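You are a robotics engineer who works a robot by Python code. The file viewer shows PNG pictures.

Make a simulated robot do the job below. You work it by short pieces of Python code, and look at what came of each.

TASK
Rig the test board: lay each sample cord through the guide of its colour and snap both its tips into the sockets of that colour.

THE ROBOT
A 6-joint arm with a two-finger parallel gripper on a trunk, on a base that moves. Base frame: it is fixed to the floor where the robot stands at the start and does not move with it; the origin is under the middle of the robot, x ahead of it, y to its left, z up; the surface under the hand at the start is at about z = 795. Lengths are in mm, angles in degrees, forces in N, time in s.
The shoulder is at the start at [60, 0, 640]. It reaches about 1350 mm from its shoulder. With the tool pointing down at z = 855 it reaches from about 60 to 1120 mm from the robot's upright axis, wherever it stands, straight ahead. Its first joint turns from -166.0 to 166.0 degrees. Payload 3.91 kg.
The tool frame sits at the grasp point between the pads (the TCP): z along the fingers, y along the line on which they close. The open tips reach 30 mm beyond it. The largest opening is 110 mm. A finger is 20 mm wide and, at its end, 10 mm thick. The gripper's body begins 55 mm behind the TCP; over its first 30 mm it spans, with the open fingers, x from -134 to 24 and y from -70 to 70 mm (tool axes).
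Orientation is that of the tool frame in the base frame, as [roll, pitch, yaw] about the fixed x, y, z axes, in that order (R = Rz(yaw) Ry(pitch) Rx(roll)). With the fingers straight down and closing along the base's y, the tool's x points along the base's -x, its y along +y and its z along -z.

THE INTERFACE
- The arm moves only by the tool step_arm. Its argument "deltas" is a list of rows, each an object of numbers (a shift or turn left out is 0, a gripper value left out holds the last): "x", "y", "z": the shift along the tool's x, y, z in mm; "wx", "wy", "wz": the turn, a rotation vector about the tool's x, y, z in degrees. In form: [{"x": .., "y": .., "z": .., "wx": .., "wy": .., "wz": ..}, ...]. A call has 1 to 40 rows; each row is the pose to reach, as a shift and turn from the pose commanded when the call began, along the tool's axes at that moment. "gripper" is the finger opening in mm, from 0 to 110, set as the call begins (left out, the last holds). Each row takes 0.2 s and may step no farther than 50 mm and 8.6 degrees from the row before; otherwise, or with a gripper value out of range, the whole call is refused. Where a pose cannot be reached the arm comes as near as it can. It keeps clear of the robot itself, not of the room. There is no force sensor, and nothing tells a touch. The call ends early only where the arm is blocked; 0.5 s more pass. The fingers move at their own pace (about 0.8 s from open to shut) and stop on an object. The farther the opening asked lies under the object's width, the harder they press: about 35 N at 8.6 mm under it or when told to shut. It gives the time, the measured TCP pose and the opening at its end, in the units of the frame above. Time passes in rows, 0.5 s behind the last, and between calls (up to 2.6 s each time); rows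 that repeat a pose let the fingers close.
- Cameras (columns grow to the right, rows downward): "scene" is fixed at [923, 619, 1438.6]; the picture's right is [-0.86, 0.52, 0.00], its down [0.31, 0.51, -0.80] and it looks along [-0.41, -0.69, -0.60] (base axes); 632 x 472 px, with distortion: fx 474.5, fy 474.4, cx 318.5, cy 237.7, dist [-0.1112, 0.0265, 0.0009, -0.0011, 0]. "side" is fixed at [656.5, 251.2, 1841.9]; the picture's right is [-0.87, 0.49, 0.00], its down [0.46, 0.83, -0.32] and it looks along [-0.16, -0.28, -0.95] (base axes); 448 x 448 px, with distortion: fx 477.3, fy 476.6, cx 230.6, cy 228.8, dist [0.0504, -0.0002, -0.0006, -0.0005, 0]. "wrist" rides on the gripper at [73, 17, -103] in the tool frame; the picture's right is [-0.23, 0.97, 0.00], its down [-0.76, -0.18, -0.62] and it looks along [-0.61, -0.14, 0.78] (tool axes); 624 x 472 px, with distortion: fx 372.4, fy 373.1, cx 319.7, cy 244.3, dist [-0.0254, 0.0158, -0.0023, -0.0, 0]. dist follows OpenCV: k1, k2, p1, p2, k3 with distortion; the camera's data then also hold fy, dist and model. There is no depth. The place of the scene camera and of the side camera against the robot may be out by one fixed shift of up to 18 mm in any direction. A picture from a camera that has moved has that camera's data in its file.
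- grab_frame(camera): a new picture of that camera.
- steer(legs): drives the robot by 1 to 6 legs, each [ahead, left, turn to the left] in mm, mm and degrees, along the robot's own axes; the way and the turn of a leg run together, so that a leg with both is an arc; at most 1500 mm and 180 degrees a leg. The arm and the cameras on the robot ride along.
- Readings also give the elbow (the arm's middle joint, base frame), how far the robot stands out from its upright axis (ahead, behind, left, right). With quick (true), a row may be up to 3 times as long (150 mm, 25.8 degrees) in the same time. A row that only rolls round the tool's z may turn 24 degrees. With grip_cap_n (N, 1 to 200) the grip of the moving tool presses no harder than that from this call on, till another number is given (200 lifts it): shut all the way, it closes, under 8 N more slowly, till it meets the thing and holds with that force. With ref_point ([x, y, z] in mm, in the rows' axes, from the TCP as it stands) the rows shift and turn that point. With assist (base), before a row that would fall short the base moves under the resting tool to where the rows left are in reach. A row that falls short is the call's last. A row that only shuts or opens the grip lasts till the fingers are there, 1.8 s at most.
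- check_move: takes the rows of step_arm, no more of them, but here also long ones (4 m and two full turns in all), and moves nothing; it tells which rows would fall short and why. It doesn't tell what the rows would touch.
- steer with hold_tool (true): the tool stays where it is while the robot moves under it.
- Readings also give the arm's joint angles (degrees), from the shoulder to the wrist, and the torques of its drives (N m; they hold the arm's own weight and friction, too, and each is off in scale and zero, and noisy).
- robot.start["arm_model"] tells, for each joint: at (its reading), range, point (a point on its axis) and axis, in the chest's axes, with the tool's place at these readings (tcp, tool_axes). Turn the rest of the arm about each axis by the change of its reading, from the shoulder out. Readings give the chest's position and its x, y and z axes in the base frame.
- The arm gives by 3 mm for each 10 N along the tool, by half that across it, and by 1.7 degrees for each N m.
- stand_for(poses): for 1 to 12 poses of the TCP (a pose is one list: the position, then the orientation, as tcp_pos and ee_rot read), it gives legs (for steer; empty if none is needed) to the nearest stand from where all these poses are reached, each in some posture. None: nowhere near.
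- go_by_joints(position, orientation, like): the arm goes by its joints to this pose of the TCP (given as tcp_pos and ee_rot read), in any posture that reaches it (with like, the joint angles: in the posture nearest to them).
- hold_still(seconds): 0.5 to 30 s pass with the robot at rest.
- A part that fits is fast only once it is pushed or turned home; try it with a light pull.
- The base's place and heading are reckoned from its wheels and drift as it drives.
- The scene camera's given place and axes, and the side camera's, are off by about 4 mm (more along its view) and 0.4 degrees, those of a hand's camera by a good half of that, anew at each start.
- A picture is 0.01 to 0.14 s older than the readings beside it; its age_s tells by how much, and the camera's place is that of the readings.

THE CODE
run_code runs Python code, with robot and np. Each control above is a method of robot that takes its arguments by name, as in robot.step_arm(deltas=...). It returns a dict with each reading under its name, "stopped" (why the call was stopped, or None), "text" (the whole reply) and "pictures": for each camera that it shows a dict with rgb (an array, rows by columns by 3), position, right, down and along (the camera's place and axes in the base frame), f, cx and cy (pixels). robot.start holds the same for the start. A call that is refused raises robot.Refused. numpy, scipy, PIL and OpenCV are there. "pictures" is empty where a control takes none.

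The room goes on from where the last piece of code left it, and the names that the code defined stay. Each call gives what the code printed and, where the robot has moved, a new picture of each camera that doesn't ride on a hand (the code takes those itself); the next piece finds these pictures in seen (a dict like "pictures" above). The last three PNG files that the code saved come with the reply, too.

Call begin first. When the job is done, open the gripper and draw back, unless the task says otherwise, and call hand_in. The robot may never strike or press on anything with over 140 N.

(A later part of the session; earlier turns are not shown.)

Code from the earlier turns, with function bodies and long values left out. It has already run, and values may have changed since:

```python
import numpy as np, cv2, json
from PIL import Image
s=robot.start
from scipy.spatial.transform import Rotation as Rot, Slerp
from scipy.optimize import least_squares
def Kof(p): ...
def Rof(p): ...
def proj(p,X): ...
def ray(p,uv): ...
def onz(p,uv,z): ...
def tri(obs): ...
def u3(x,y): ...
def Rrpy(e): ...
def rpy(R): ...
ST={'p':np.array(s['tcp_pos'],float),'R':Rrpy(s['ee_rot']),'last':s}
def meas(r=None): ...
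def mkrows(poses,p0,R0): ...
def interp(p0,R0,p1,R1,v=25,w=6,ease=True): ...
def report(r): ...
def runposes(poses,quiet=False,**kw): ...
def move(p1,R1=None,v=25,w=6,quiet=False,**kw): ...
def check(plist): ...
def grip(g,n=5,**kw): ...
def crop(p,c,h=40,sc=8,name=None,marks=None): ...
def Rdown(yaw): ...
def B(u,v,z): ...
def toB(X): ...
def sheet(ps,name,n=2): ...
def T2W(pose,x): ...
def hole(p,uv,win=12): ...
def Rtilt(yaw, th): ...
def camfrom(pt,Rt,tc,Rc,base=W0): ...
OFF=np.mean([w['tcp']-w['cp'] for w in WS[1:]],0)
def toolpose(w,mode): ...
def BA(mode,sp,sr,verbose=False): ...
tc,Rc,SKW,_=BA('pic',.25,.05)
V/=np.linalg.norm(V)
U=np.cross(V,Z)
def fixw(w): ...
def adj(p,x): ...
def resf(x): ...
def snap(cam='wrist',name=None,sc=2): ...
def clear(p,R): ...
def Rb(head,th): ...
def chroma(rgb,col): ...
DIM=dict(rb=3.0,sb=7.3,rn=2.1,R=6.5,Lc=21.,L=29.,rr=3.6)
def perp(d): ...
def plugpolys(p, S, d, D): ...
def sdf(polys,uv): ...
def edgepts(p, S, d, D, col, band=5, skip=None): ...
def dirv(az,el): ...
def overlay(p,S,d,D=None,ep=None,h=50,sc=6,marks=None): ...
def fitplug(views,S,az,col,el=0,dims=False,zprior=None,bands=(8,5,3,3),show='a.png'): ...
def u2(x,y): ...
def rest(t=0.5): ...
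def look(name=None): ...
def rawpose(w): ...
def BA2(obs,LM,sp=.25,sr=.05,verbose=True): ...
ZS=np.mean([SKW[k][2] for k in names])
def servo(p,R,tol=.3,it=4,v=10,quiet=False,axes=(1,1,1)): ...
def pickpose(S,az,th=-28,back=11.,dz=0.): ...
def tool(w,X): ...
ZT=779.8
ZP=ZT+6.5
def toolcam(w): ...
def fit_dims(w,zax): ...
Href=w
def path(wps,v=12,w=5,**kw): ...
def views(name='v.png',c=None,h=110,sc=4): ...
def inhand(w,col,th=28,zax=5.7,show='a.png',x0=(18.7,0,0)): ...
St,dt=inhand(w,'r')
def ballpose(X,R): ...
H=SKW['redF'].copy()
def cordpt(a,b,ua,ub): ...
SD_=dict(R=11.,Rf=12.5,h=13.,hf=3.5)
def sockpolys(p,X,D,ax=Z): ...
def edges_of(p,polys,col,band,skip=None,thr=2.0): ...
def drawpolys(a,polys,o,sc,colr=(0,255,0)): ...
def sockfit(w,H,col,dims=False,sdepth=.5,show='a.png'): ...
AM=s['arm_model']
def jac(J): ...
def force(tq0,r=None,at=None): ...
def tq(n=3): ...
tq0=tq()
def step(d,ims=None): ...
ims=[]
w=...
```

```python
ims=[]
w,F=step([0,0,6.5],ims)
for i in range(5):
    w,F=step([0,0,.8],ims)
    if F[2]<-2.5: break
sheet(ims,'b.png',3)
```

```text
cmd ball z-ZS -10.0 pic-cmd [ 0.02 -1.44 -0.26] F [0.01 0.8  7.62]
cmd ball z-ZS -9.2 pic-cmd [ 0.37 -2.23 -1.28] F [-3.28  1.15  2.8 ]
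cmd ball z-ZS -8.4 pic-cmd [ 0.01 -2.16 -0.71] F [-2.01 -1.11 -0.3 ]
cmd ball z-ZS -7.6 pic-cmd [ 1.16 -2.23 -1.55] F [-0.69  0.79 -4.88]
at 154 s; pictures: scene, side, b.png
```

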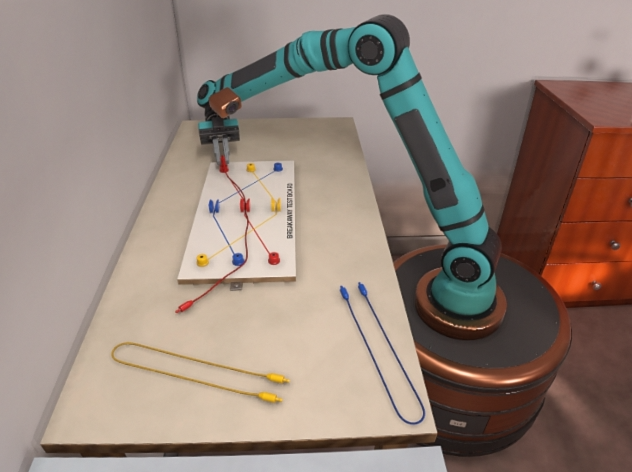

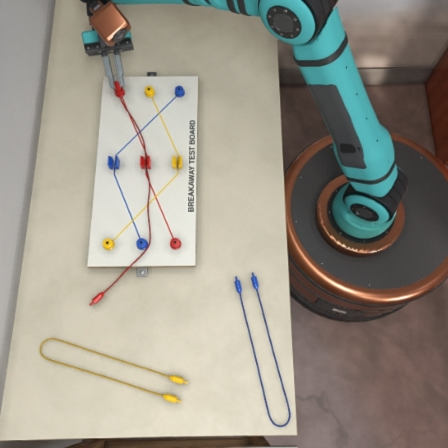

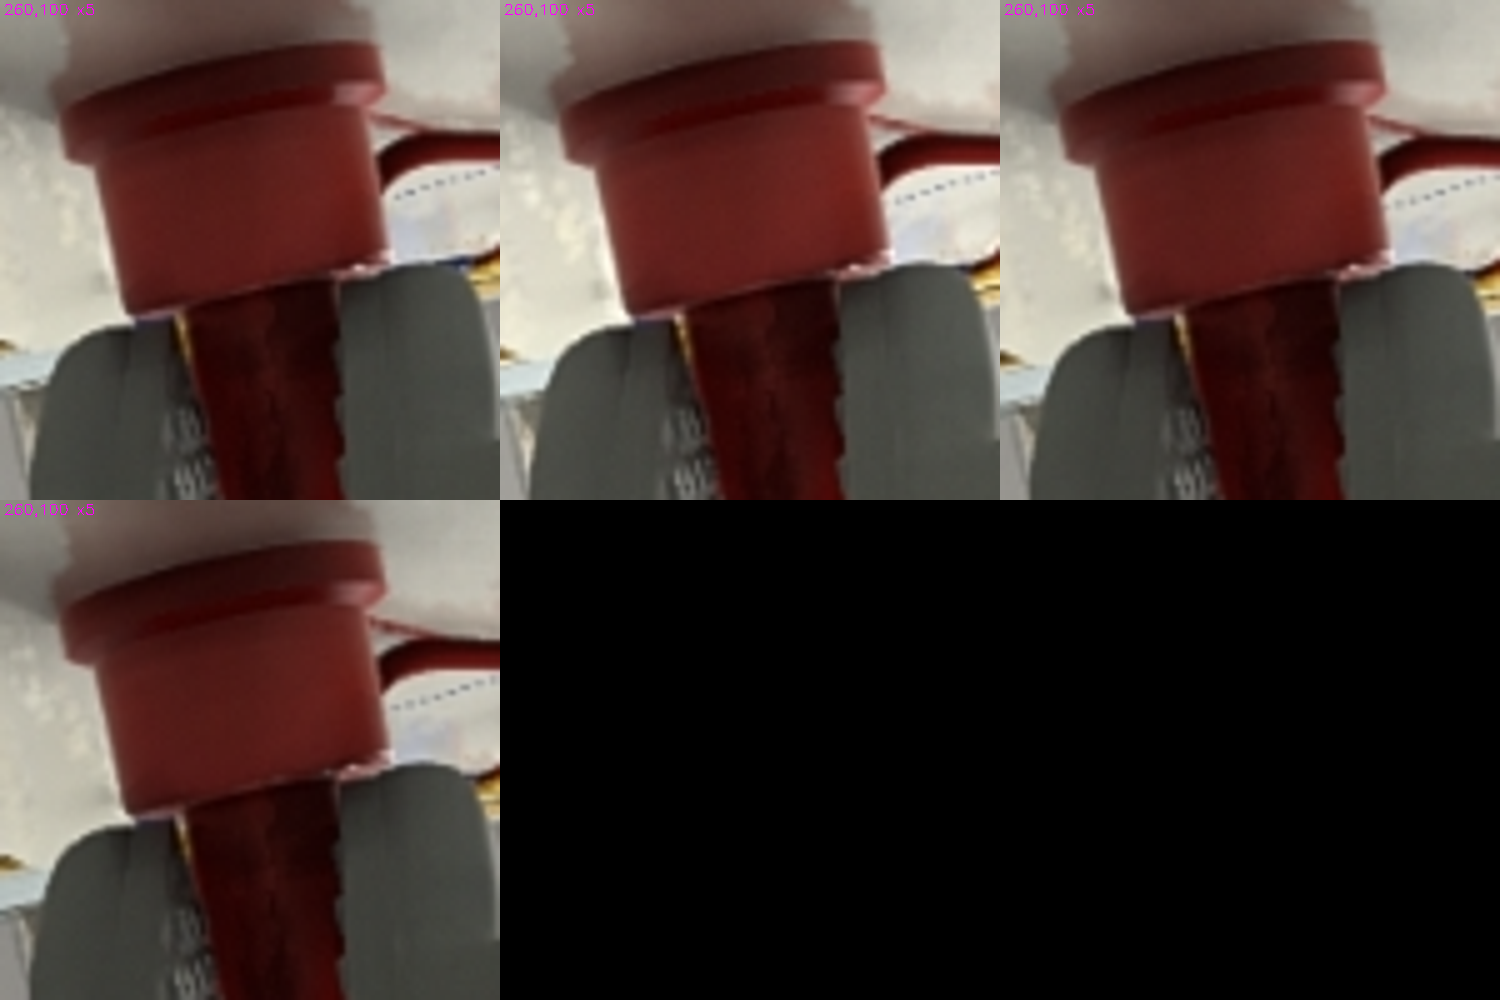

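```python
w,F=step([0,0,-1.6])
grip(32,n=4)
move(ST['p']-ST['R'][:,2]*35,v=8);w=look('w.png')
path([(ST['p']+[0,0,90],ST['R']),(B(20,-100,1000),Rb(80,0)),(B(30,200,980),Rb(45,0))],v=25,w=6)
a,b=views()
```

```text
cmd ball z-ZS -9.2 pic-cmd [-0.03 -2.   -0.56] F [-2.95  2.09  0.42]
t 155.9 tcp [ 543.6 -525.9  833.3] err [-1.29 -1.54  1.42] rot err [-0.06 -0.18 -0.19] gap 31.5 J [58.6, 26.7, 0.0, 91.2, 44.8, 106.4, -135.6]  
t 158.0 tcp [ 534.5 -553.5  849.7] err [-0.76  0.22  1.39] rot err [-0.06 -0.18 -0.19] gap 31.5 J [60.1, 27.9, 0.0, 87.3, 44.4, 109.2, -134.7]  
t 164.8 tcp [ 700.3 -128.3  980.8] err [-1.   -1.22  0.8 ] rot err [-0.1  -0.03 -0.14] gap 31.5 J [11.3, 5.2, 0.0, 93.4, -0.1, 81.1, -28.1]
at 165 s; pictures: scene, side, w.png, v.png
```

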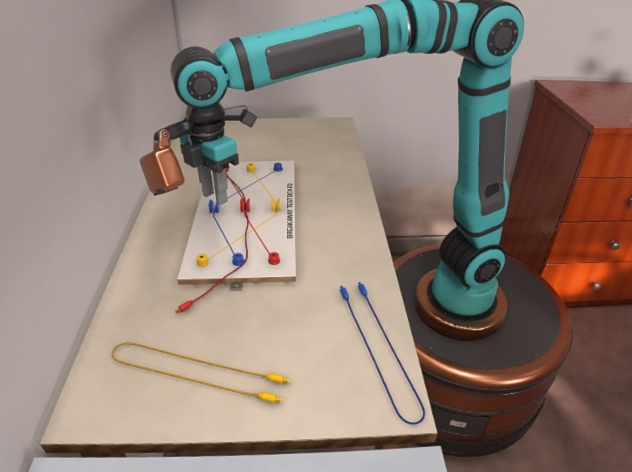

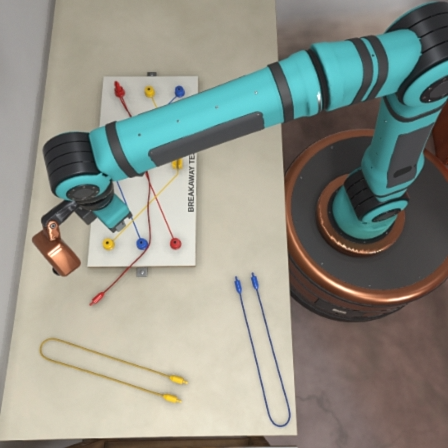

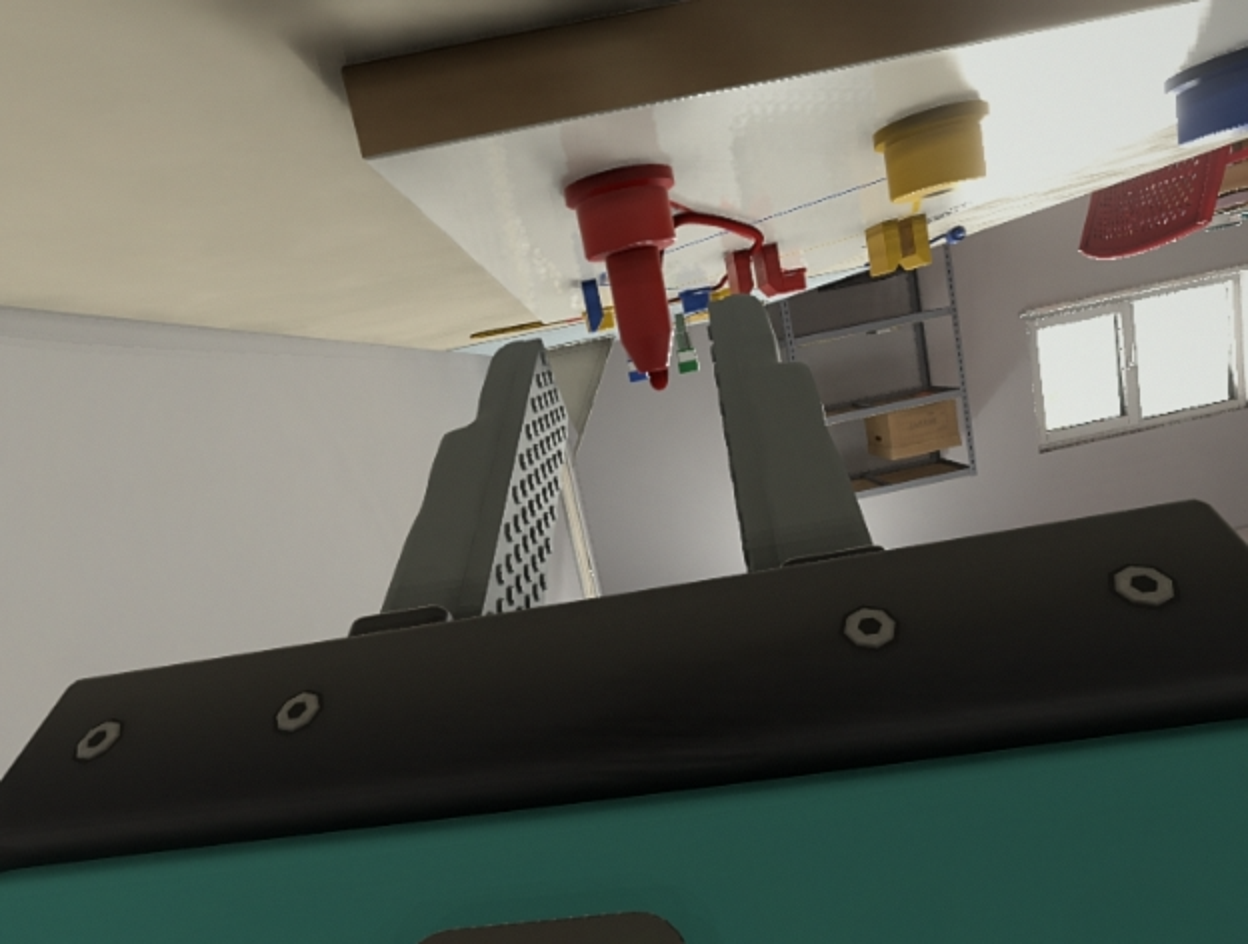

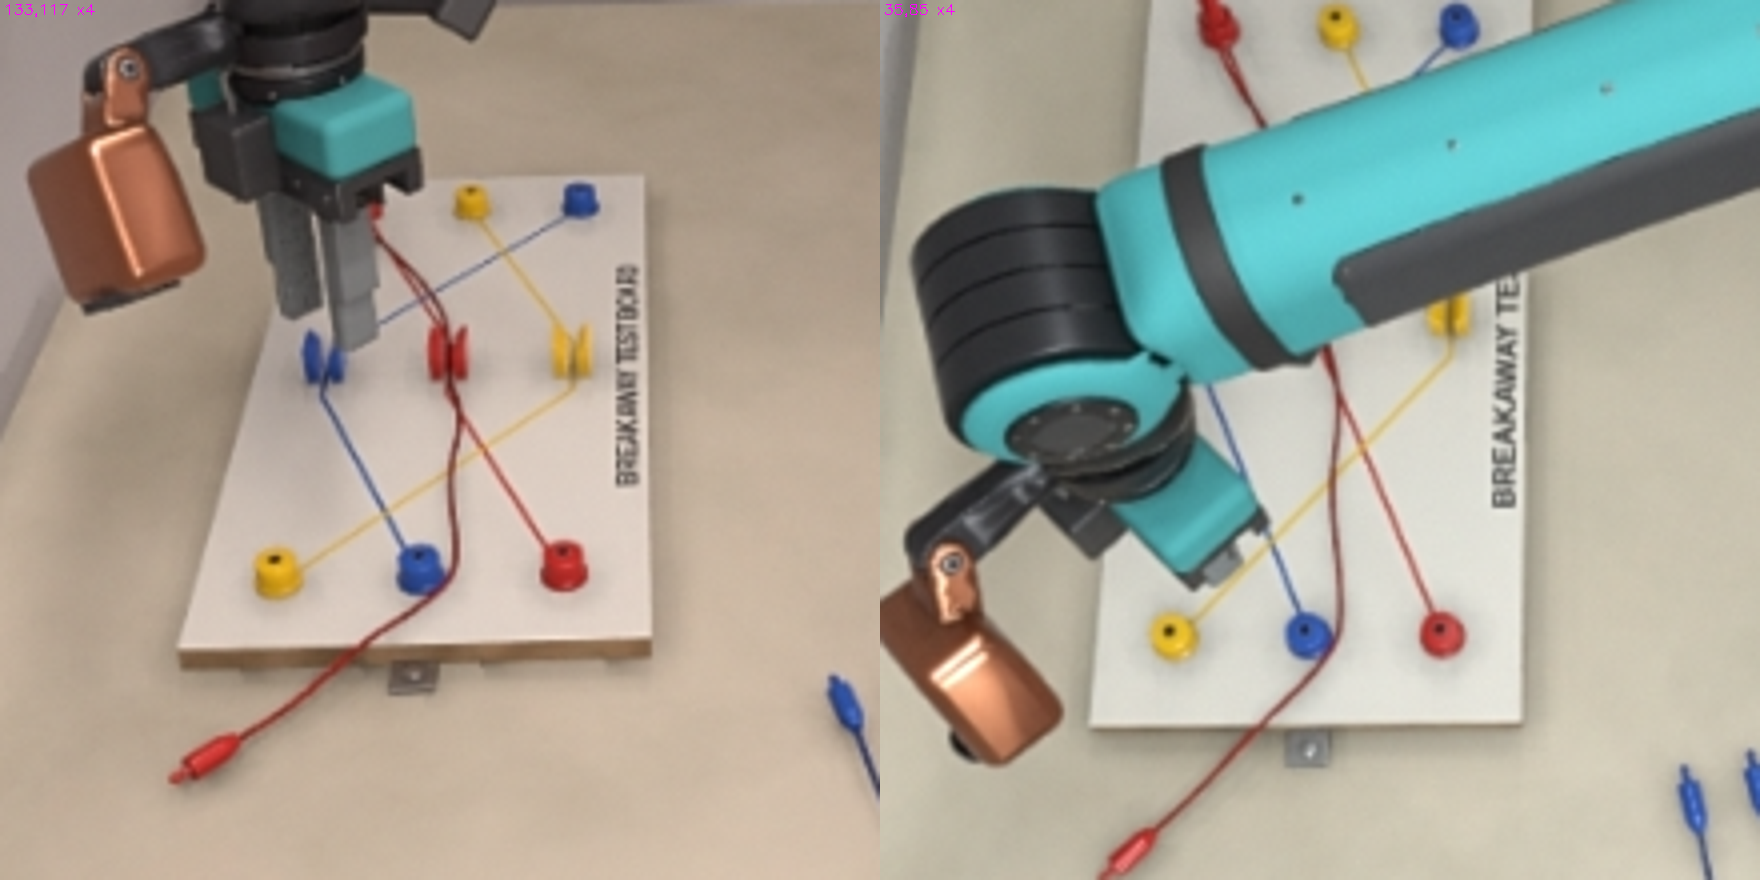

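```python
def guess(cam,tip,rear):
    t,r_=onz(cam,[tip,rear],ZP);d=t-r_;az=np.degrees(np.arctan2(d@V,d@U));m=(t+r_)/2
    S=m+dirv(az,0)*8.3;print('guess',toB(S),az);return S,az
def px(x,y,o,sc=4): return np.array([o[0]+(x+.5)/sc-.5,o[1]+(y+.5)/sc-.5])
Sg,azg=guess(a,px(169,781,(133,117)),px(240,739,(133,117)))
def vpose(S,az,dz=1.5,flip=0):
    p=S-dirv(az,0)*11;p[2]=ZT+30+dz;return p,Rb(az+flip,0)
p1,R1=vpose(Sg,azg);print(clear(p1,R1))
move(p1+[0,0,45]-OFF,R1,v=20,gripper=34);w=look('w.png')
S_,d_,_,az=fitplug([w],Sg,azg,'r',zprior=ZP,bands=(12,8,5,3))
```

```text
guess [101.46 324.23 786.3 ] 42.65699009008042
{'lamp': ([181.0, 411.0, 856.0], 'umax', 199), 'cam': ([30.0, 269.0, 906.0], 'umax', 30), 'body': ([158.0, 282.0, 866.0], 'umax', 158)}
t 167.8 tcp [812.5 -54.3 856. ] err [-0.75 -0.16  2.1 ] rot err [-0.1  -0.03  0.11] gap 33.4 J [4.1, 16.8, 0.0, 91.5, -0.1, 71.5, -18.7]  
plug [102.65 327.05 786.3 ] az 45.46 el -0.0 rms 0.17 [165] {}
at 168 s; pictures: scene, side, w.png, a.png
```

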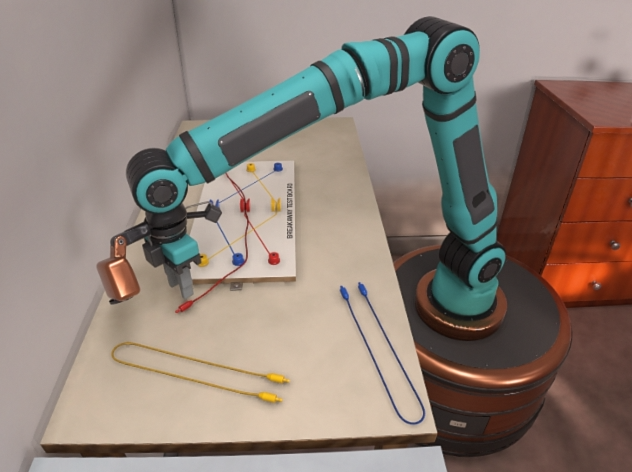

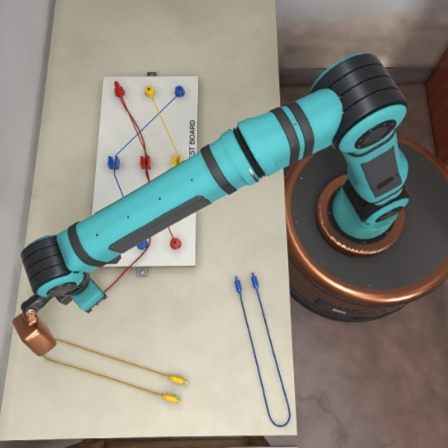

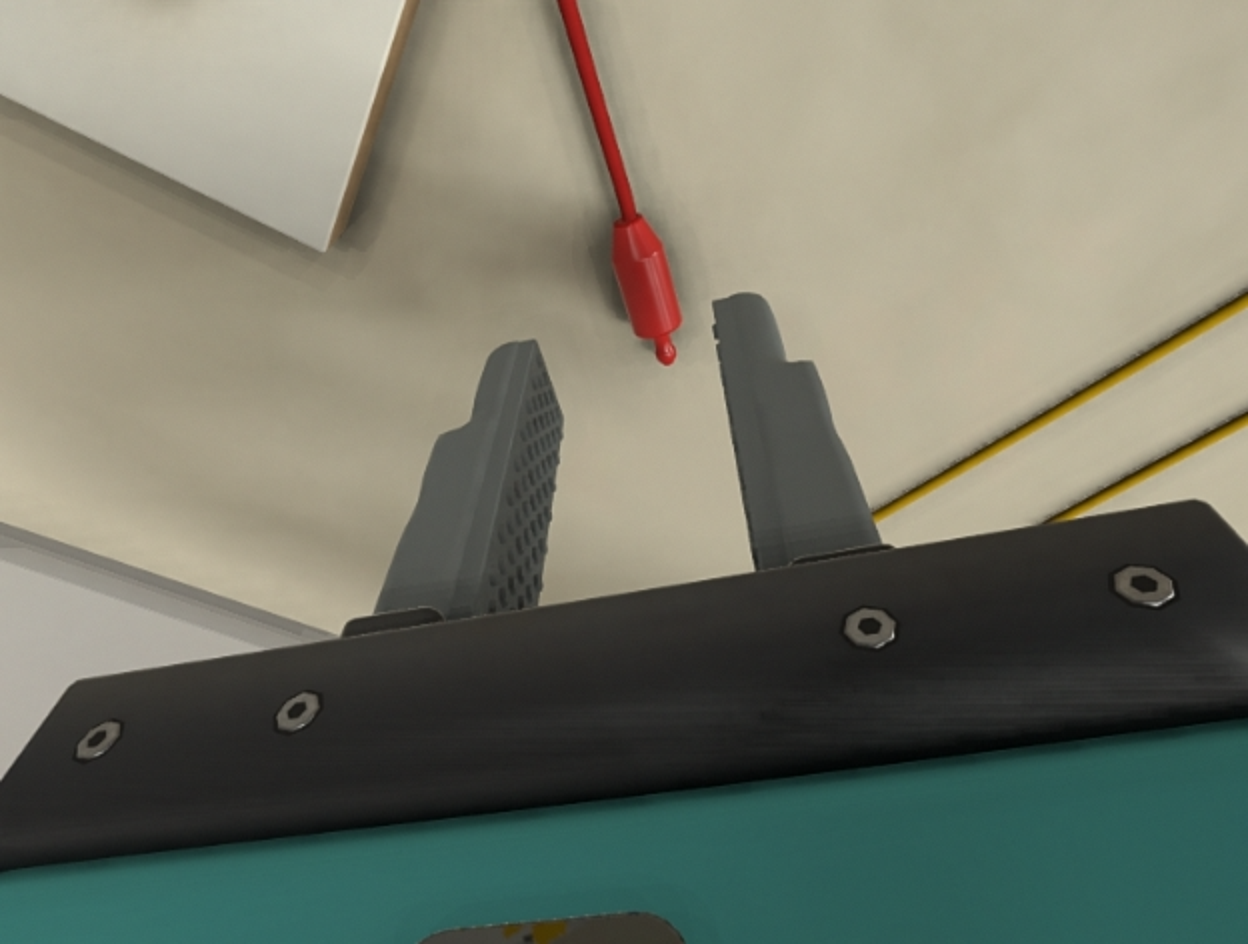

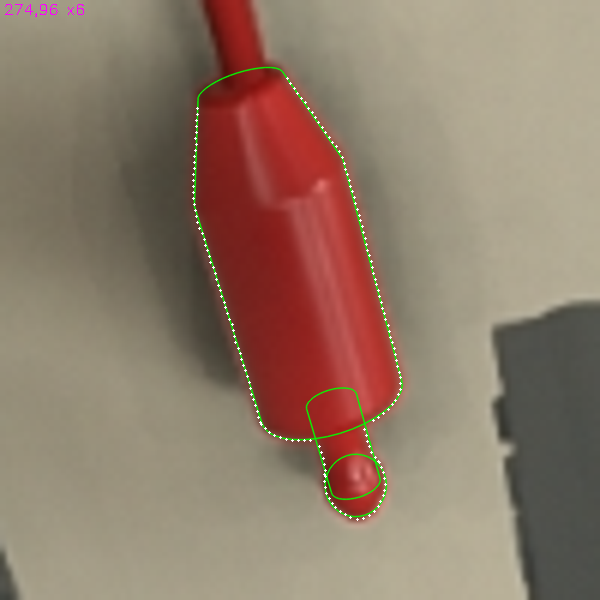

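```python
p1,R1=vpose(S_,az)
move(p1+[0,0,10]-OFF,R1,v=10,quiet=True);move(p1-OFF,R1,v=4)
grip(0,n=5,grip_cap_n=12)
p2,R2=vpose(B(-70,312,ZP),170,dz=2.0)
pm,Rm=vpose(B(20,325,ZP),100)
path([(p1+[0,0,10]-OFF,R1),(pm+[0,0,10]-OFF,Rm),(p2+[0,0,10]-OFF,R2)],v=8,w=5)
move(p2-OFF,R2,v=4);rest(.5)
grip(34,n=6,grip_cap_n=200);move(ST['p']+[0,0,50],v=12);w=look('w.png')
S_,d_,_,az=fitplug([w],B(-70,312,ZP),170,'r',zprior=ZP,bands=(12,8,5,3))
```

```text
t 171.9 tcp [815.7 -53.8 811.3] err [-0.08 -1.07  2.4 ] rot err [ 0.1   0.03 -0.29] gap 33.4 J [4.0, 18.3, 0.0, 94.4, 0.1, 67.0, -21.2]  
t 174.6 tcp [815.8 -53.4 811.5] err [ 0.02 -0.67  2.6 ] rot err [-0.03  0.1  -0.19] gap 12.3 J [4.0, 18.3, 0.0, 94.3, -0.1, 67.2, -21.1]  
t 180.8 tcp [675.2  12.6 821.5] err [-0.42  0.64  2.1 ] rot err [-0.06 -0.08 -0.24] gap 12.4 J [-1.1, 5.1, 0.0, 110.8, -0.1, 63.9, -140.4]  
t 182.9 tcp [675.7  11.9 810.1] err [ 0.08 -0.06  0.7 ] rot err [-0.06 -0.08 -0.14] gap 12.4 J [-1.2, 5.4, 0.0, 111.5, 0.0, 62.7, -140.4]  
t 185.0 tcp [674.1  11.3 811.6] err [-1.52 -0.66  2.2 ] rot err [-0.    0.    0.06] gap 34.5 J [-1.1, 5.5, 0.0, 111.5, 0.0, 62.8, -140.8]  
t 187.0 tcp [674.6  10.8 859.8] err [-1.02 -1.16  0.4 ] rot err [-0.    0.    0.06] gap 34.5 J [-1.1, 3.8, 0.0, 108.0, 0.0, 68.0, -140.8]  
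plug [-66.95 310.79 786.3 ] az 169.03 el -0.0 rms 0.15 [167] {}
at 188 s; pictures: scene, side, w.png, a.png
```

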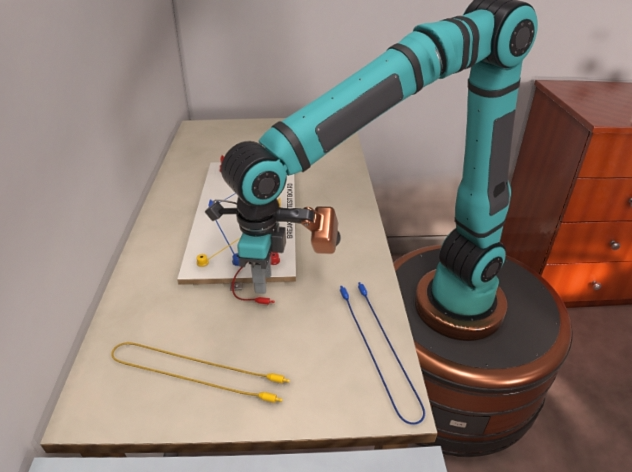

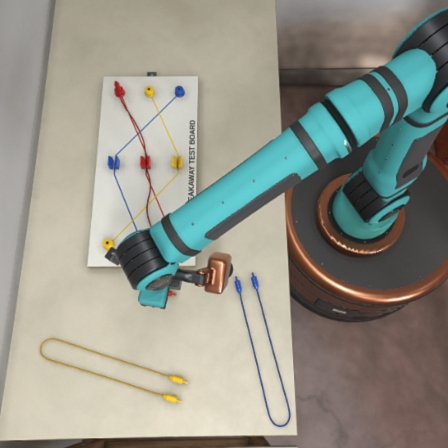

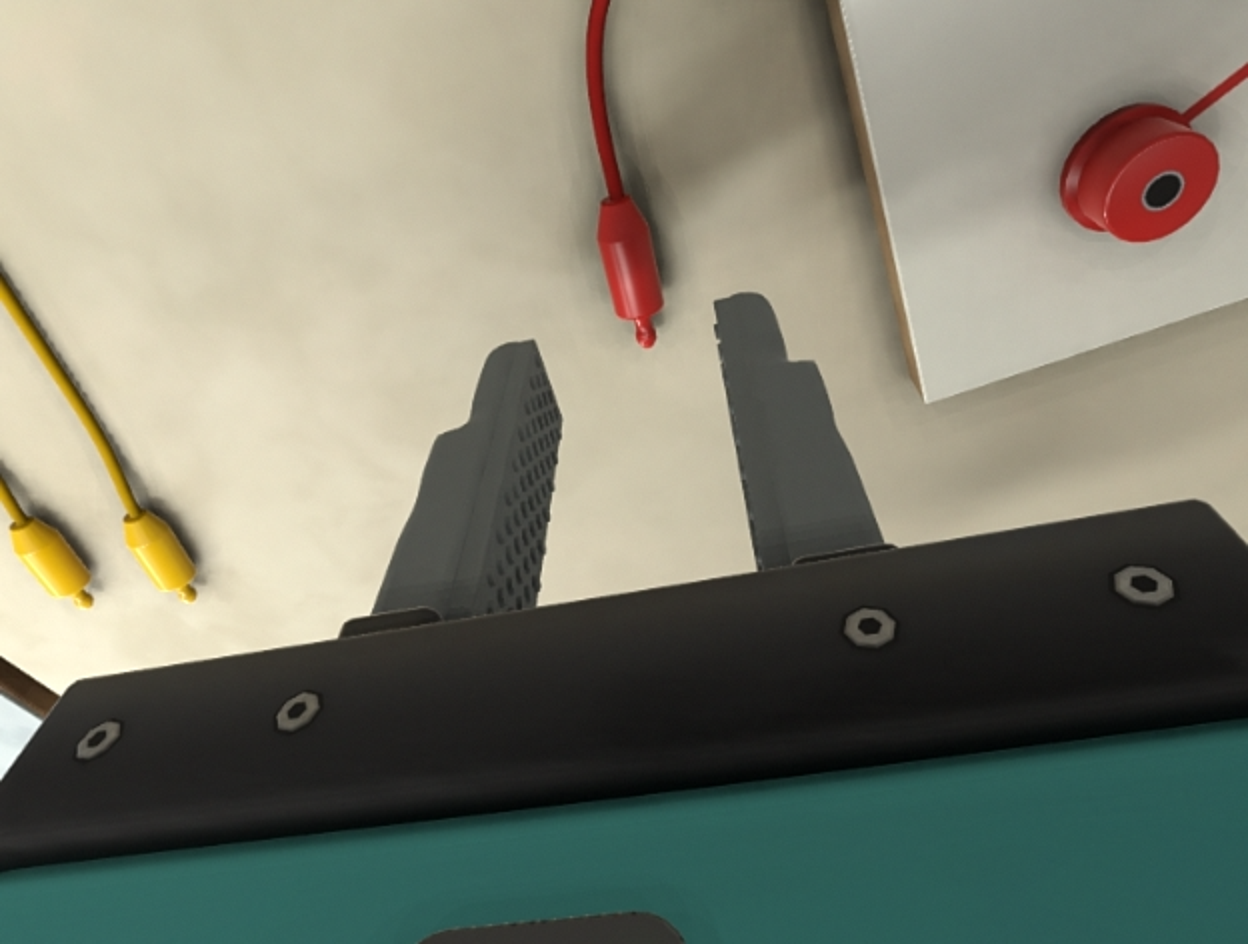

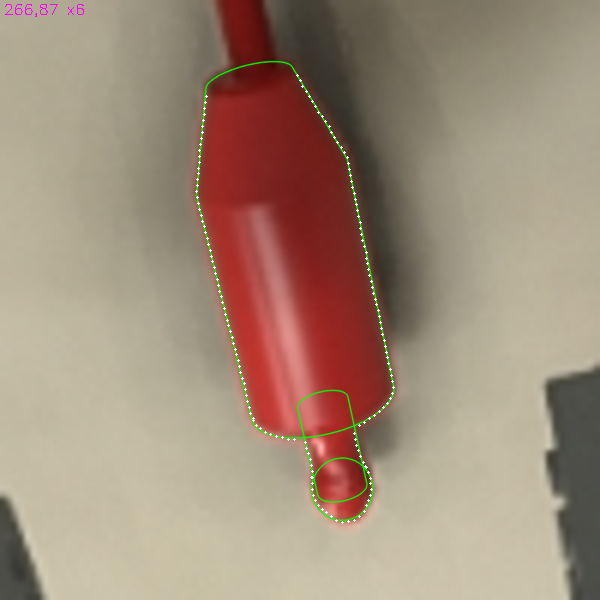

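```python
def pickpose(S,az,th=-28,back=10.5,dz=0.):
    R=Rb(az+180,th);d=dirv(az,0)
    low=30*np.cos(np.radians(th))+10*np.sin(np.radians(abs(th)))
    T=S-d*back;p=T-30*R[:,2];p[2]=ZT+0.7+low+dz
    return p,R
def approach(S,az,col,gap=28):
    global tq0
    pp,Rp=pickpose(S,az);print(clear(pp,Rp))
    move(pp+[0,0,30]-OFF,Rp,v=15,gripper=gap,quiet=True);w=look()
    S,d,_,az=fitplug([w],S,az,col,zprior=ZP,bands=(12,8,5,3),show=None)
    pp,Rp=pickpose(S,az);move(pp+[0,0,7]-OFF,Rp,v=6,quiet=True)
    for i in range(3):
        w=look();w2=dict(w)
        # the height by the command, so that reading noise does not move the plane
        S,d,_,az=fitplug([w],S,az,col,zprior=ZP+(w['pt']-ST['p']-OFF)[2]*.6,bands=(8,5,3),show=None)
        pp,Rp=pickpose(S,az);e=pp-w['pt'];e[2]=0;print('  err',e,'tool',tool(w,S))
        if np.linalg.norm(e)<.7: break
        move(ST['p']+e*.8,Rp,quiet=True)
    Image.fromarray(w['rgb']).resize((1248,944),Image.BICUBIC).save('w.png')
    return S,az
def touch_and_grip(S,az,col):
    global tq0,St,dt,Href
    tq0=tq(2);move(ST['p']+[0,0,-4],v=2,quiet=True)
    for i in range(7):
        move(ST['p']+[0,0,-1],quiet=True);rest(.5);F=force(tq0,at=np.array([-10,0,30.]))
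        print('  corner z',round((ST['p']+OFF)[2]-31.18,1),'F',F)
        if F[2]>2.5: break
    move(ST['p']+[0,0,.6+F[2]*.25],quiet=True);wpre=look();print('  F',force(tq0,at=np.array([-10,0,30.])))
    fit_pre(wpre,col)
    grip(0,n=6,grip_cap_n=8,quiet=True);grip(0,n=4,grip_cap_n=200)
    move(ST['p']+[0,0,20],v=6,quiet=True);Href=look()
    St,dt=inhand(Href,col,zax=5.9)
def fit_pre(w,col):
    c=toolcam(w);th=np.radians(28);d=np.array([np.cos(th),0,np.sin(th)]);up=np.array([np.sin(th),0,-np.cos(th)])
    base=np.array([-10,0,30.]);x=np.r_[19.,0.,0,5.9]
    def un(x):
        dd=d+np.array([0,x[2],0]);return base+up*x[3]+d*x[0]+[0,x[1],0],dd/np.linalg.norm(dd),DIM
    for bd in(8,5,3):
        e=edgepts(c,*un(x),col,bd);o=least_squares(lambda y:sdf(plugpolys(c,*un(y)),e),x,loss='soft_l1',f_scale=.4);x=o.x
    print('  pre-grip s,y,yaw,h',x,np.sqrt(np.mean(o.fun**2)).round(2))
path([(B(-70,310,920),Rb(170,0)),(B(-70,310,920),Rb(80,0)),(B(-50,310,900),Rb(-11,-15))],v=20,w=7)
S_,az=approach(S_,az,'r')
```

```text
t 195.1 tcp [681.2   7.1 903. ] err [-1.48 -0.55  3.  ] rot err [-0.34 -0.11 -0.09] gap 34.5 J [2.2, 7.5, 0.0, 99.8, 8.9, 84.5, 35.3]  
{'lamp': ([91.0, 290.0, 791.0], 'umax', 134), 'cam': ([-66.0, 319.0, 933.0], 'umax', -52), 'body': ([-10.0, 228.0, 849.0], 'umax', 100)}
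plug [-67.   311.74 786.3 ] az 169.3 el -0.01 rms 0.2 [181] {}
plug [-67.08 310.76 785.74] az 169.29 el 0.0 rms 0.25 [209] {}
  err [-0.87  0.56  0.  ] tool [ 7.85 -0.03 40.24]
plug [-66.92 311.1  786.26] az 169.31 el -0.0 rms 0.23 [208] {}
  err [-0.04 -0.28  0.  ] tool [ 6.61 -0.18 40.  ]
at 201 s; pictures: scene, side, w.png
```

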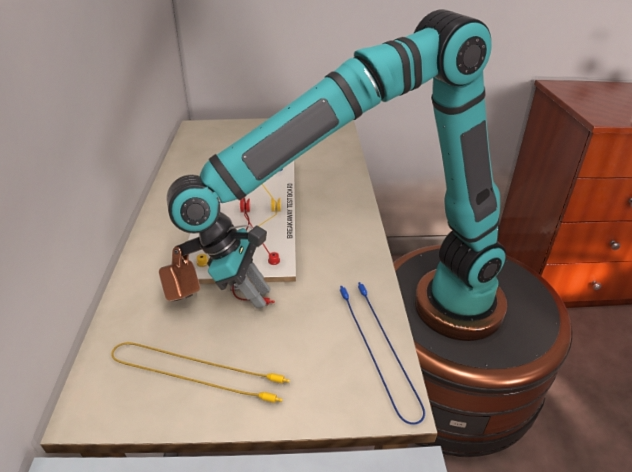

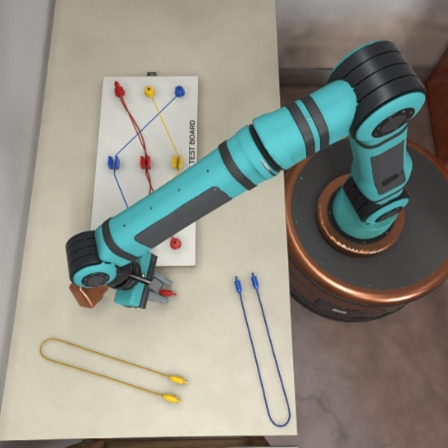

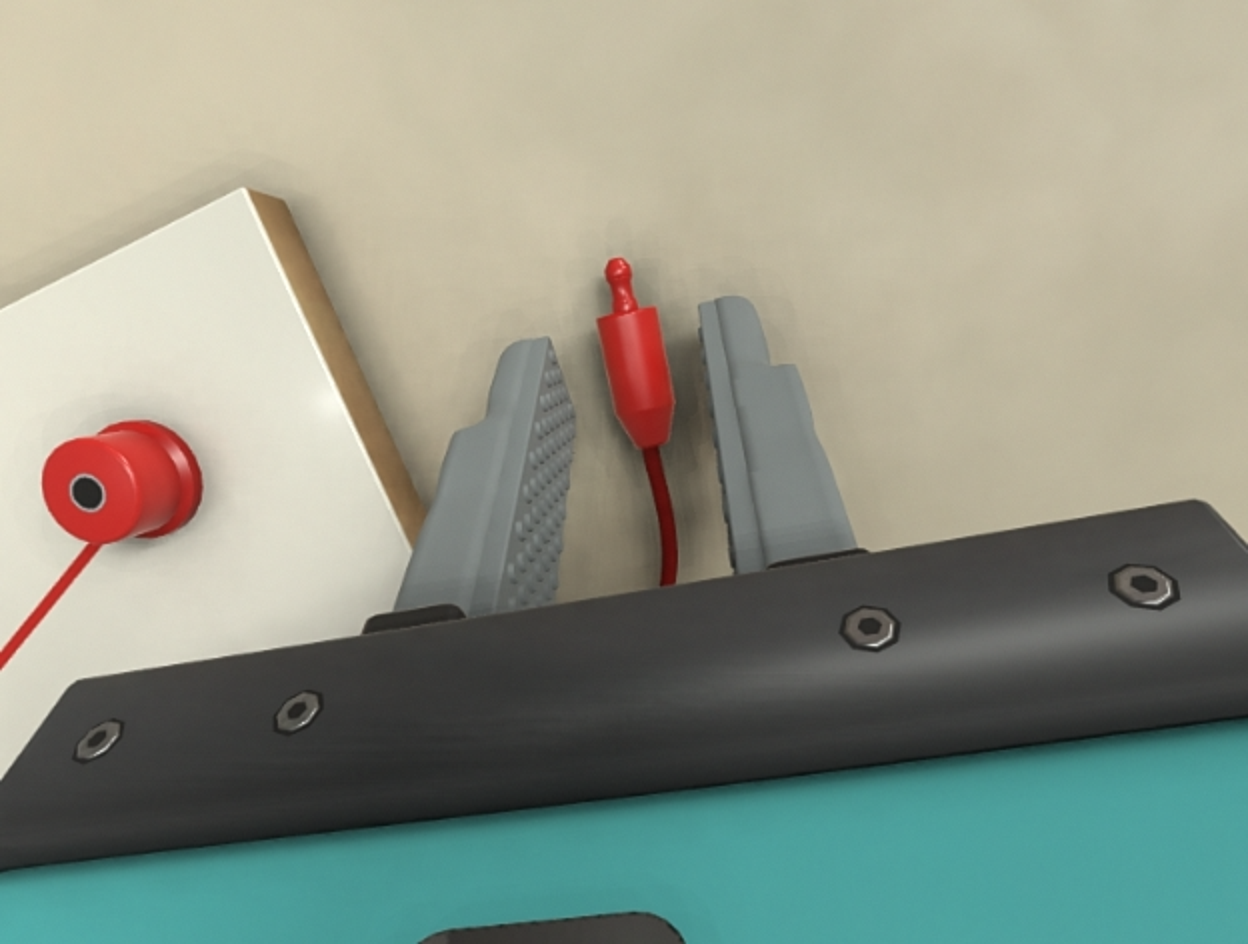

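```python
touch_and_grip(S_,az,'r')
H=SKW['redN'].copy();H[2]=ZS
RI=Rb(-80,62)
wps=[ballpose(B(-70,290,850),Rb(-45,0)),ballpose(B(-75,240,850),Rb(-75,30)),ballpose(H+[0,0,25]-OFF,RI),ballpose(H+[0,0,-8]-OFF,RI)]
for q in wps: print(toB(q[0]),clear(*q))
check(wps);
```

```text
corner z 782.5 F [-0.13 -0.16  0.1 ]
  corner z 781.5 F [-0.1   0.45 -0.5 ]
  corner z 780.5 F [ 0.07 -0.07 -0.41]
  corner z 779.5 F [ 0.4  -0.81  3.31]
  F [-0.1  -0.48 -0.13]
  pre-grip s,y,yaw,h [20.44 -0.16  0.    6.61] 0.24
t 212.0 tcp [685.8   1.1 810.9] err [-2.14 -1.03  1.19] rot err [-0.    0.   -0.02] gap 11.5 J [4.8, 14.3, 0.0, 102.6, 15.2, 86.7, 29.9]  
inhand [20.16  0.01  0.  ] S [10.57  0.01 34.26] rms 0.39 82
[-57.32 277.29 888.18] {'lamp': ([40.0, 194.0, 933.0], 'umax', 80), 'cam': ([-108.0, 339.0, 983.0], 'umax', -91), 'body': ([-90.0, 211.0, 943.0], 'umax', 9)}
[-75.93 243.42 892.04] {'lamp': ([-75.0, 239.0, 964.0], 'umax', 6), 'cam': ([-98.0, 357.0, 935.0], 'umax', -76), 'body': ([-156.0, 272.0, 928.0], 'umax', -10)}
[-78.72 225.25 868.17] {'lamp': ([-85.0, 259.0, 932.0], 'umax', -16), 'cam': ([-94.0, 371.0, 834.0], 'umax', -69), 'body': ([-158.0, 272.0, 873.0], 'umax', -16)}
[-78.72 225.25 835.17] {'lamp': ([-85.0, 259.0, 899.0], 'umax', -16), 'cam': ([-94.0, 371.0, 801.0], 'umax', -69), 'body': ([-158.0, 272.0, 840.0], 'umax', -16)}
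every row is in reach
at 215 s; pictures: scene, side, a.png
```

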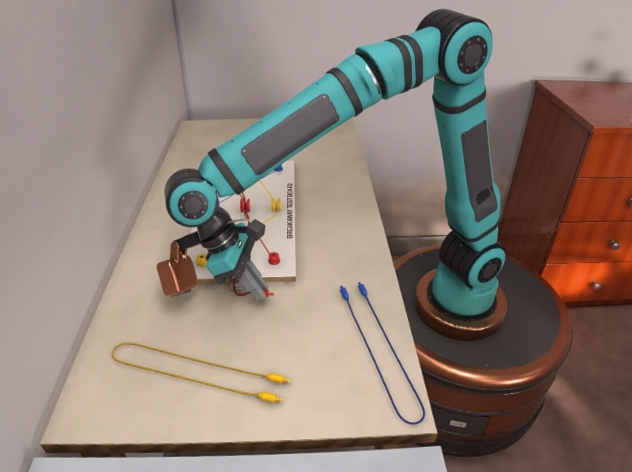

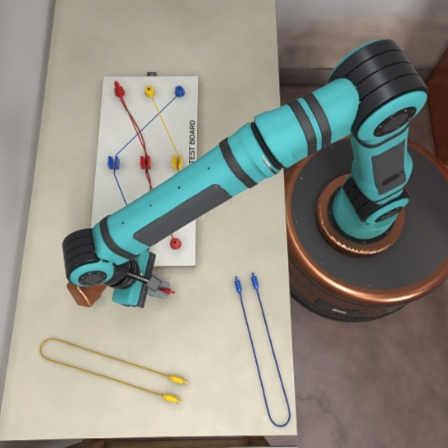

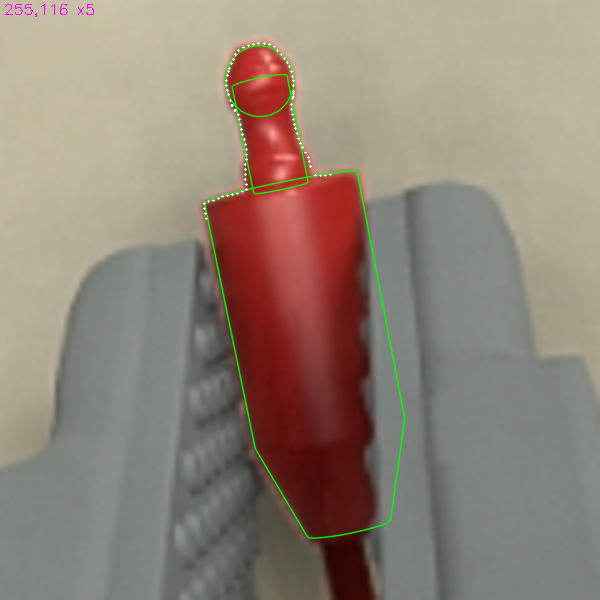

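```python
wps=[ballpose(B(-80,290,850),Rb(-35,-10)),ballpose(B(-125,245,865),Rb(-60,15)),ballpose(B(-120,205,850),Rb(-70,45)),ballpose(H+[0,0,25]-OFF,RI)]
path(wps,v=8,w=4);w=look('w.png');views();
```

```text
t 222.1 tcp [616.  -53.8 869.2] err [-1.36 -0.29  1.03] rot err [-0.18  0.11  0.37] gap 11.5 J [-11.0, 8.3, 0.0, 113.8, -51.2, 96.5, 131.8]
at 223 s; pictures: scene, side, w.png, v.png
```

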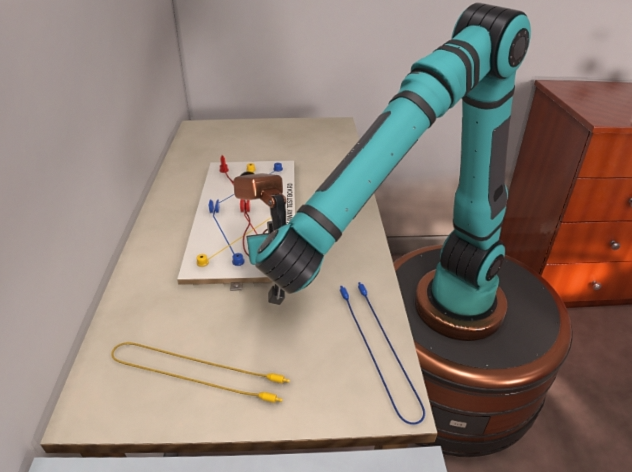

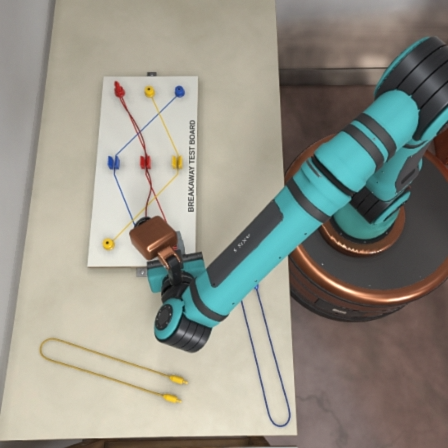

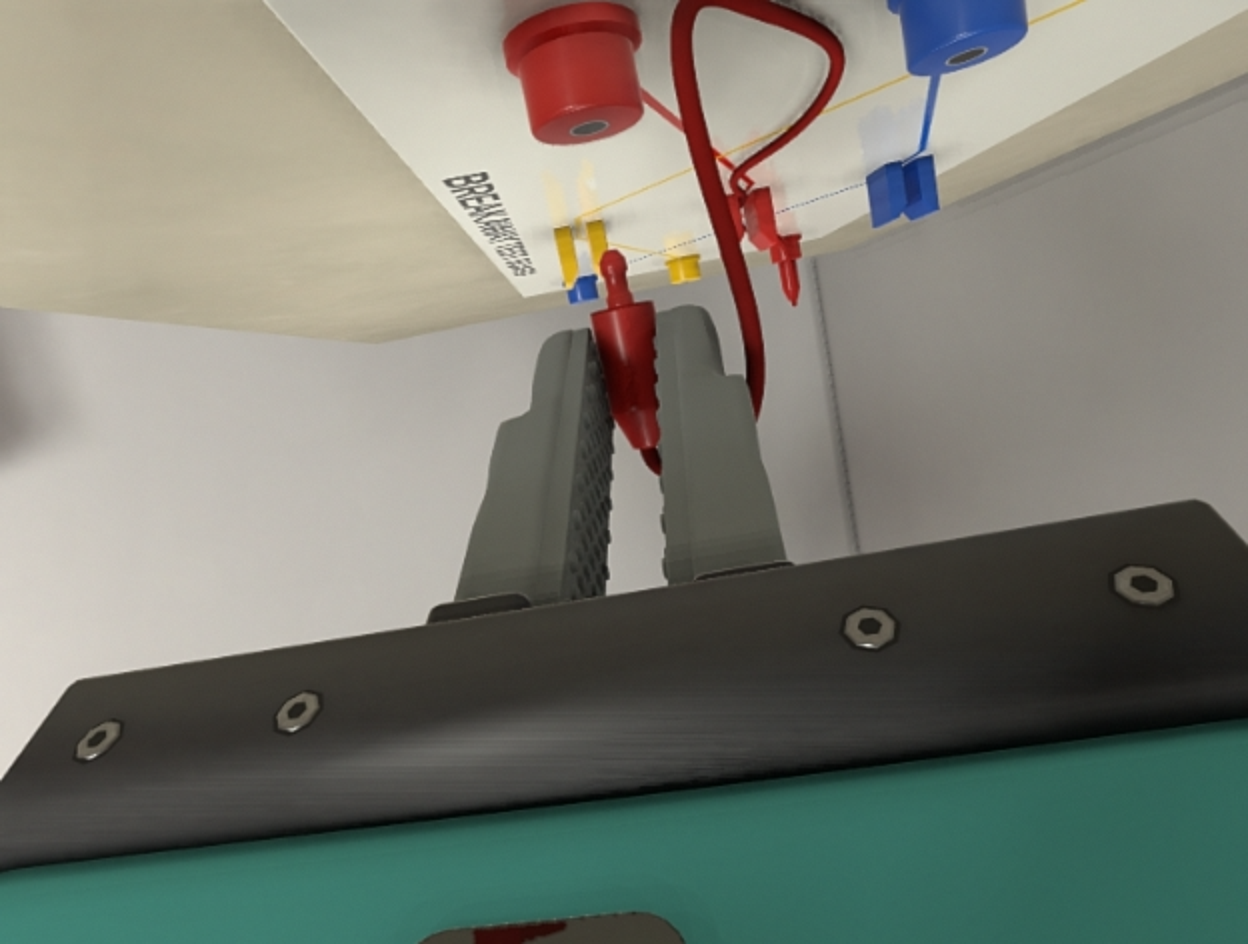

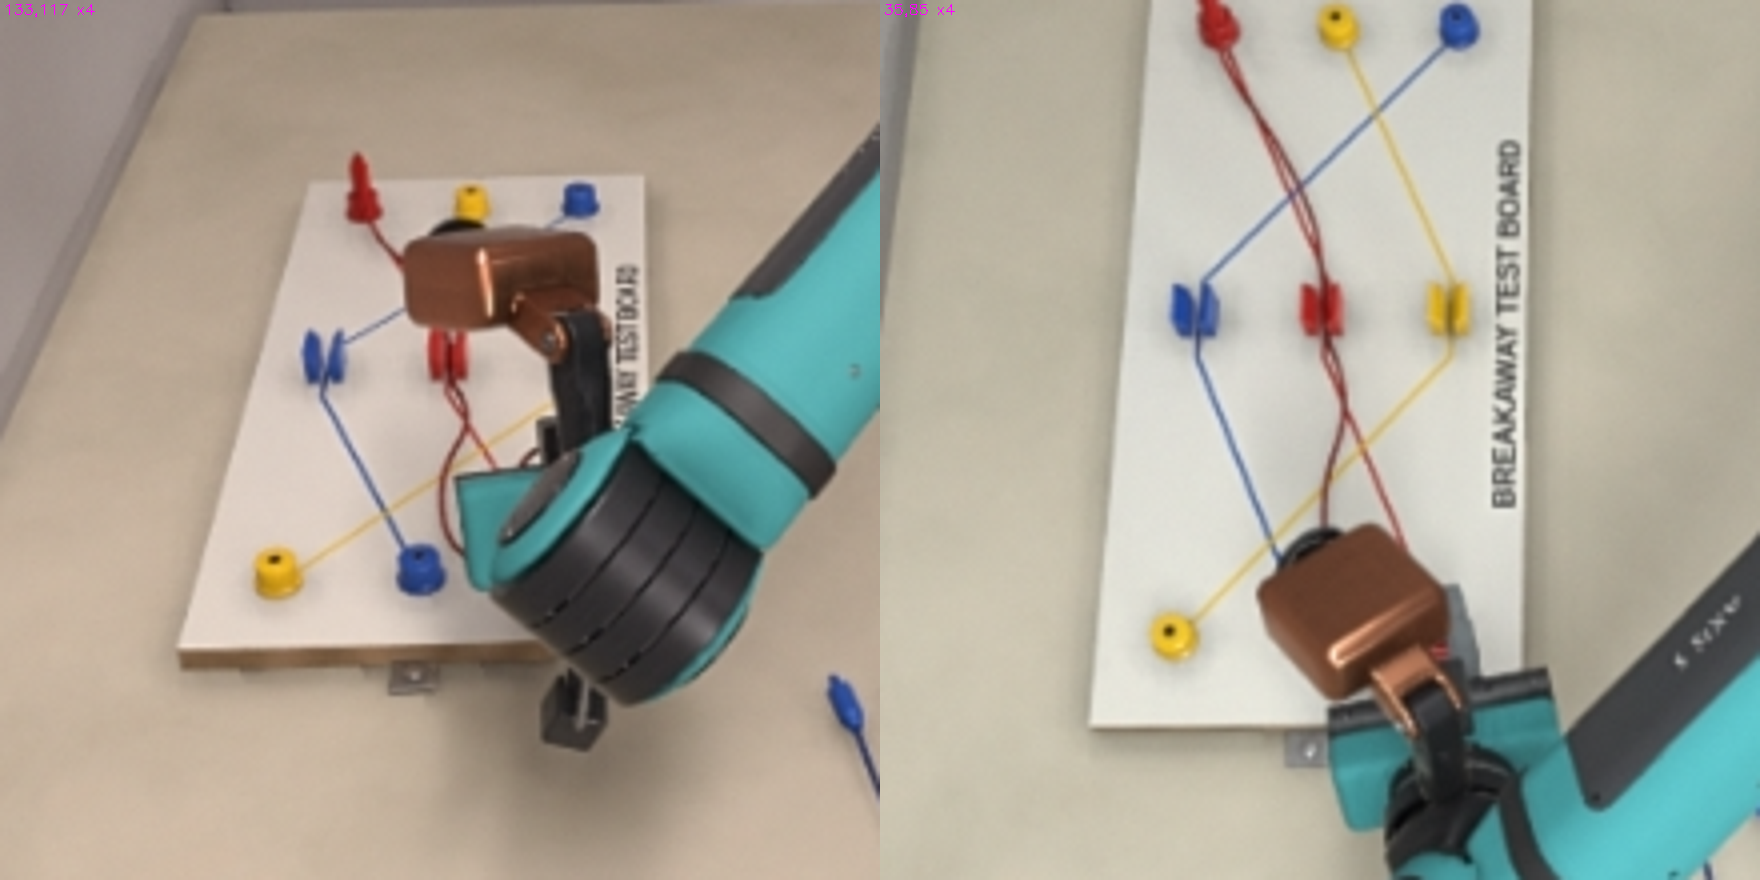

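```python
def align(H,col):
    move(ballpose(H+[0,0,9]-OFF,ST['R'])[0],v=4,quiet=True)
    for i in range(4):
        w=look();X,D,off=sockfit(w,H,col,sdepth=1.0)
        if np.linalg.norm(off[:2])<.6 and i>0: break
        move(ST['p']+np.r_[off[:2]*.8,(off[2]+6)*.9],quiet=True)
    return off
off=align(H,'r')
```

```text
sock shift [ 1.6   1.57 -1.34] depth -1.85 rms 0.34 {} | hole-ball (xyz) [ -0.29   1.56 -10.01]
sock shift [ 1.32  1.46 -1.34] depth -1.66 rms 0.32 {} | hole-ball (xyz) [ 0.5  -0.01 -5.94]
at 226 s; pictures: scene, side, a.png
```

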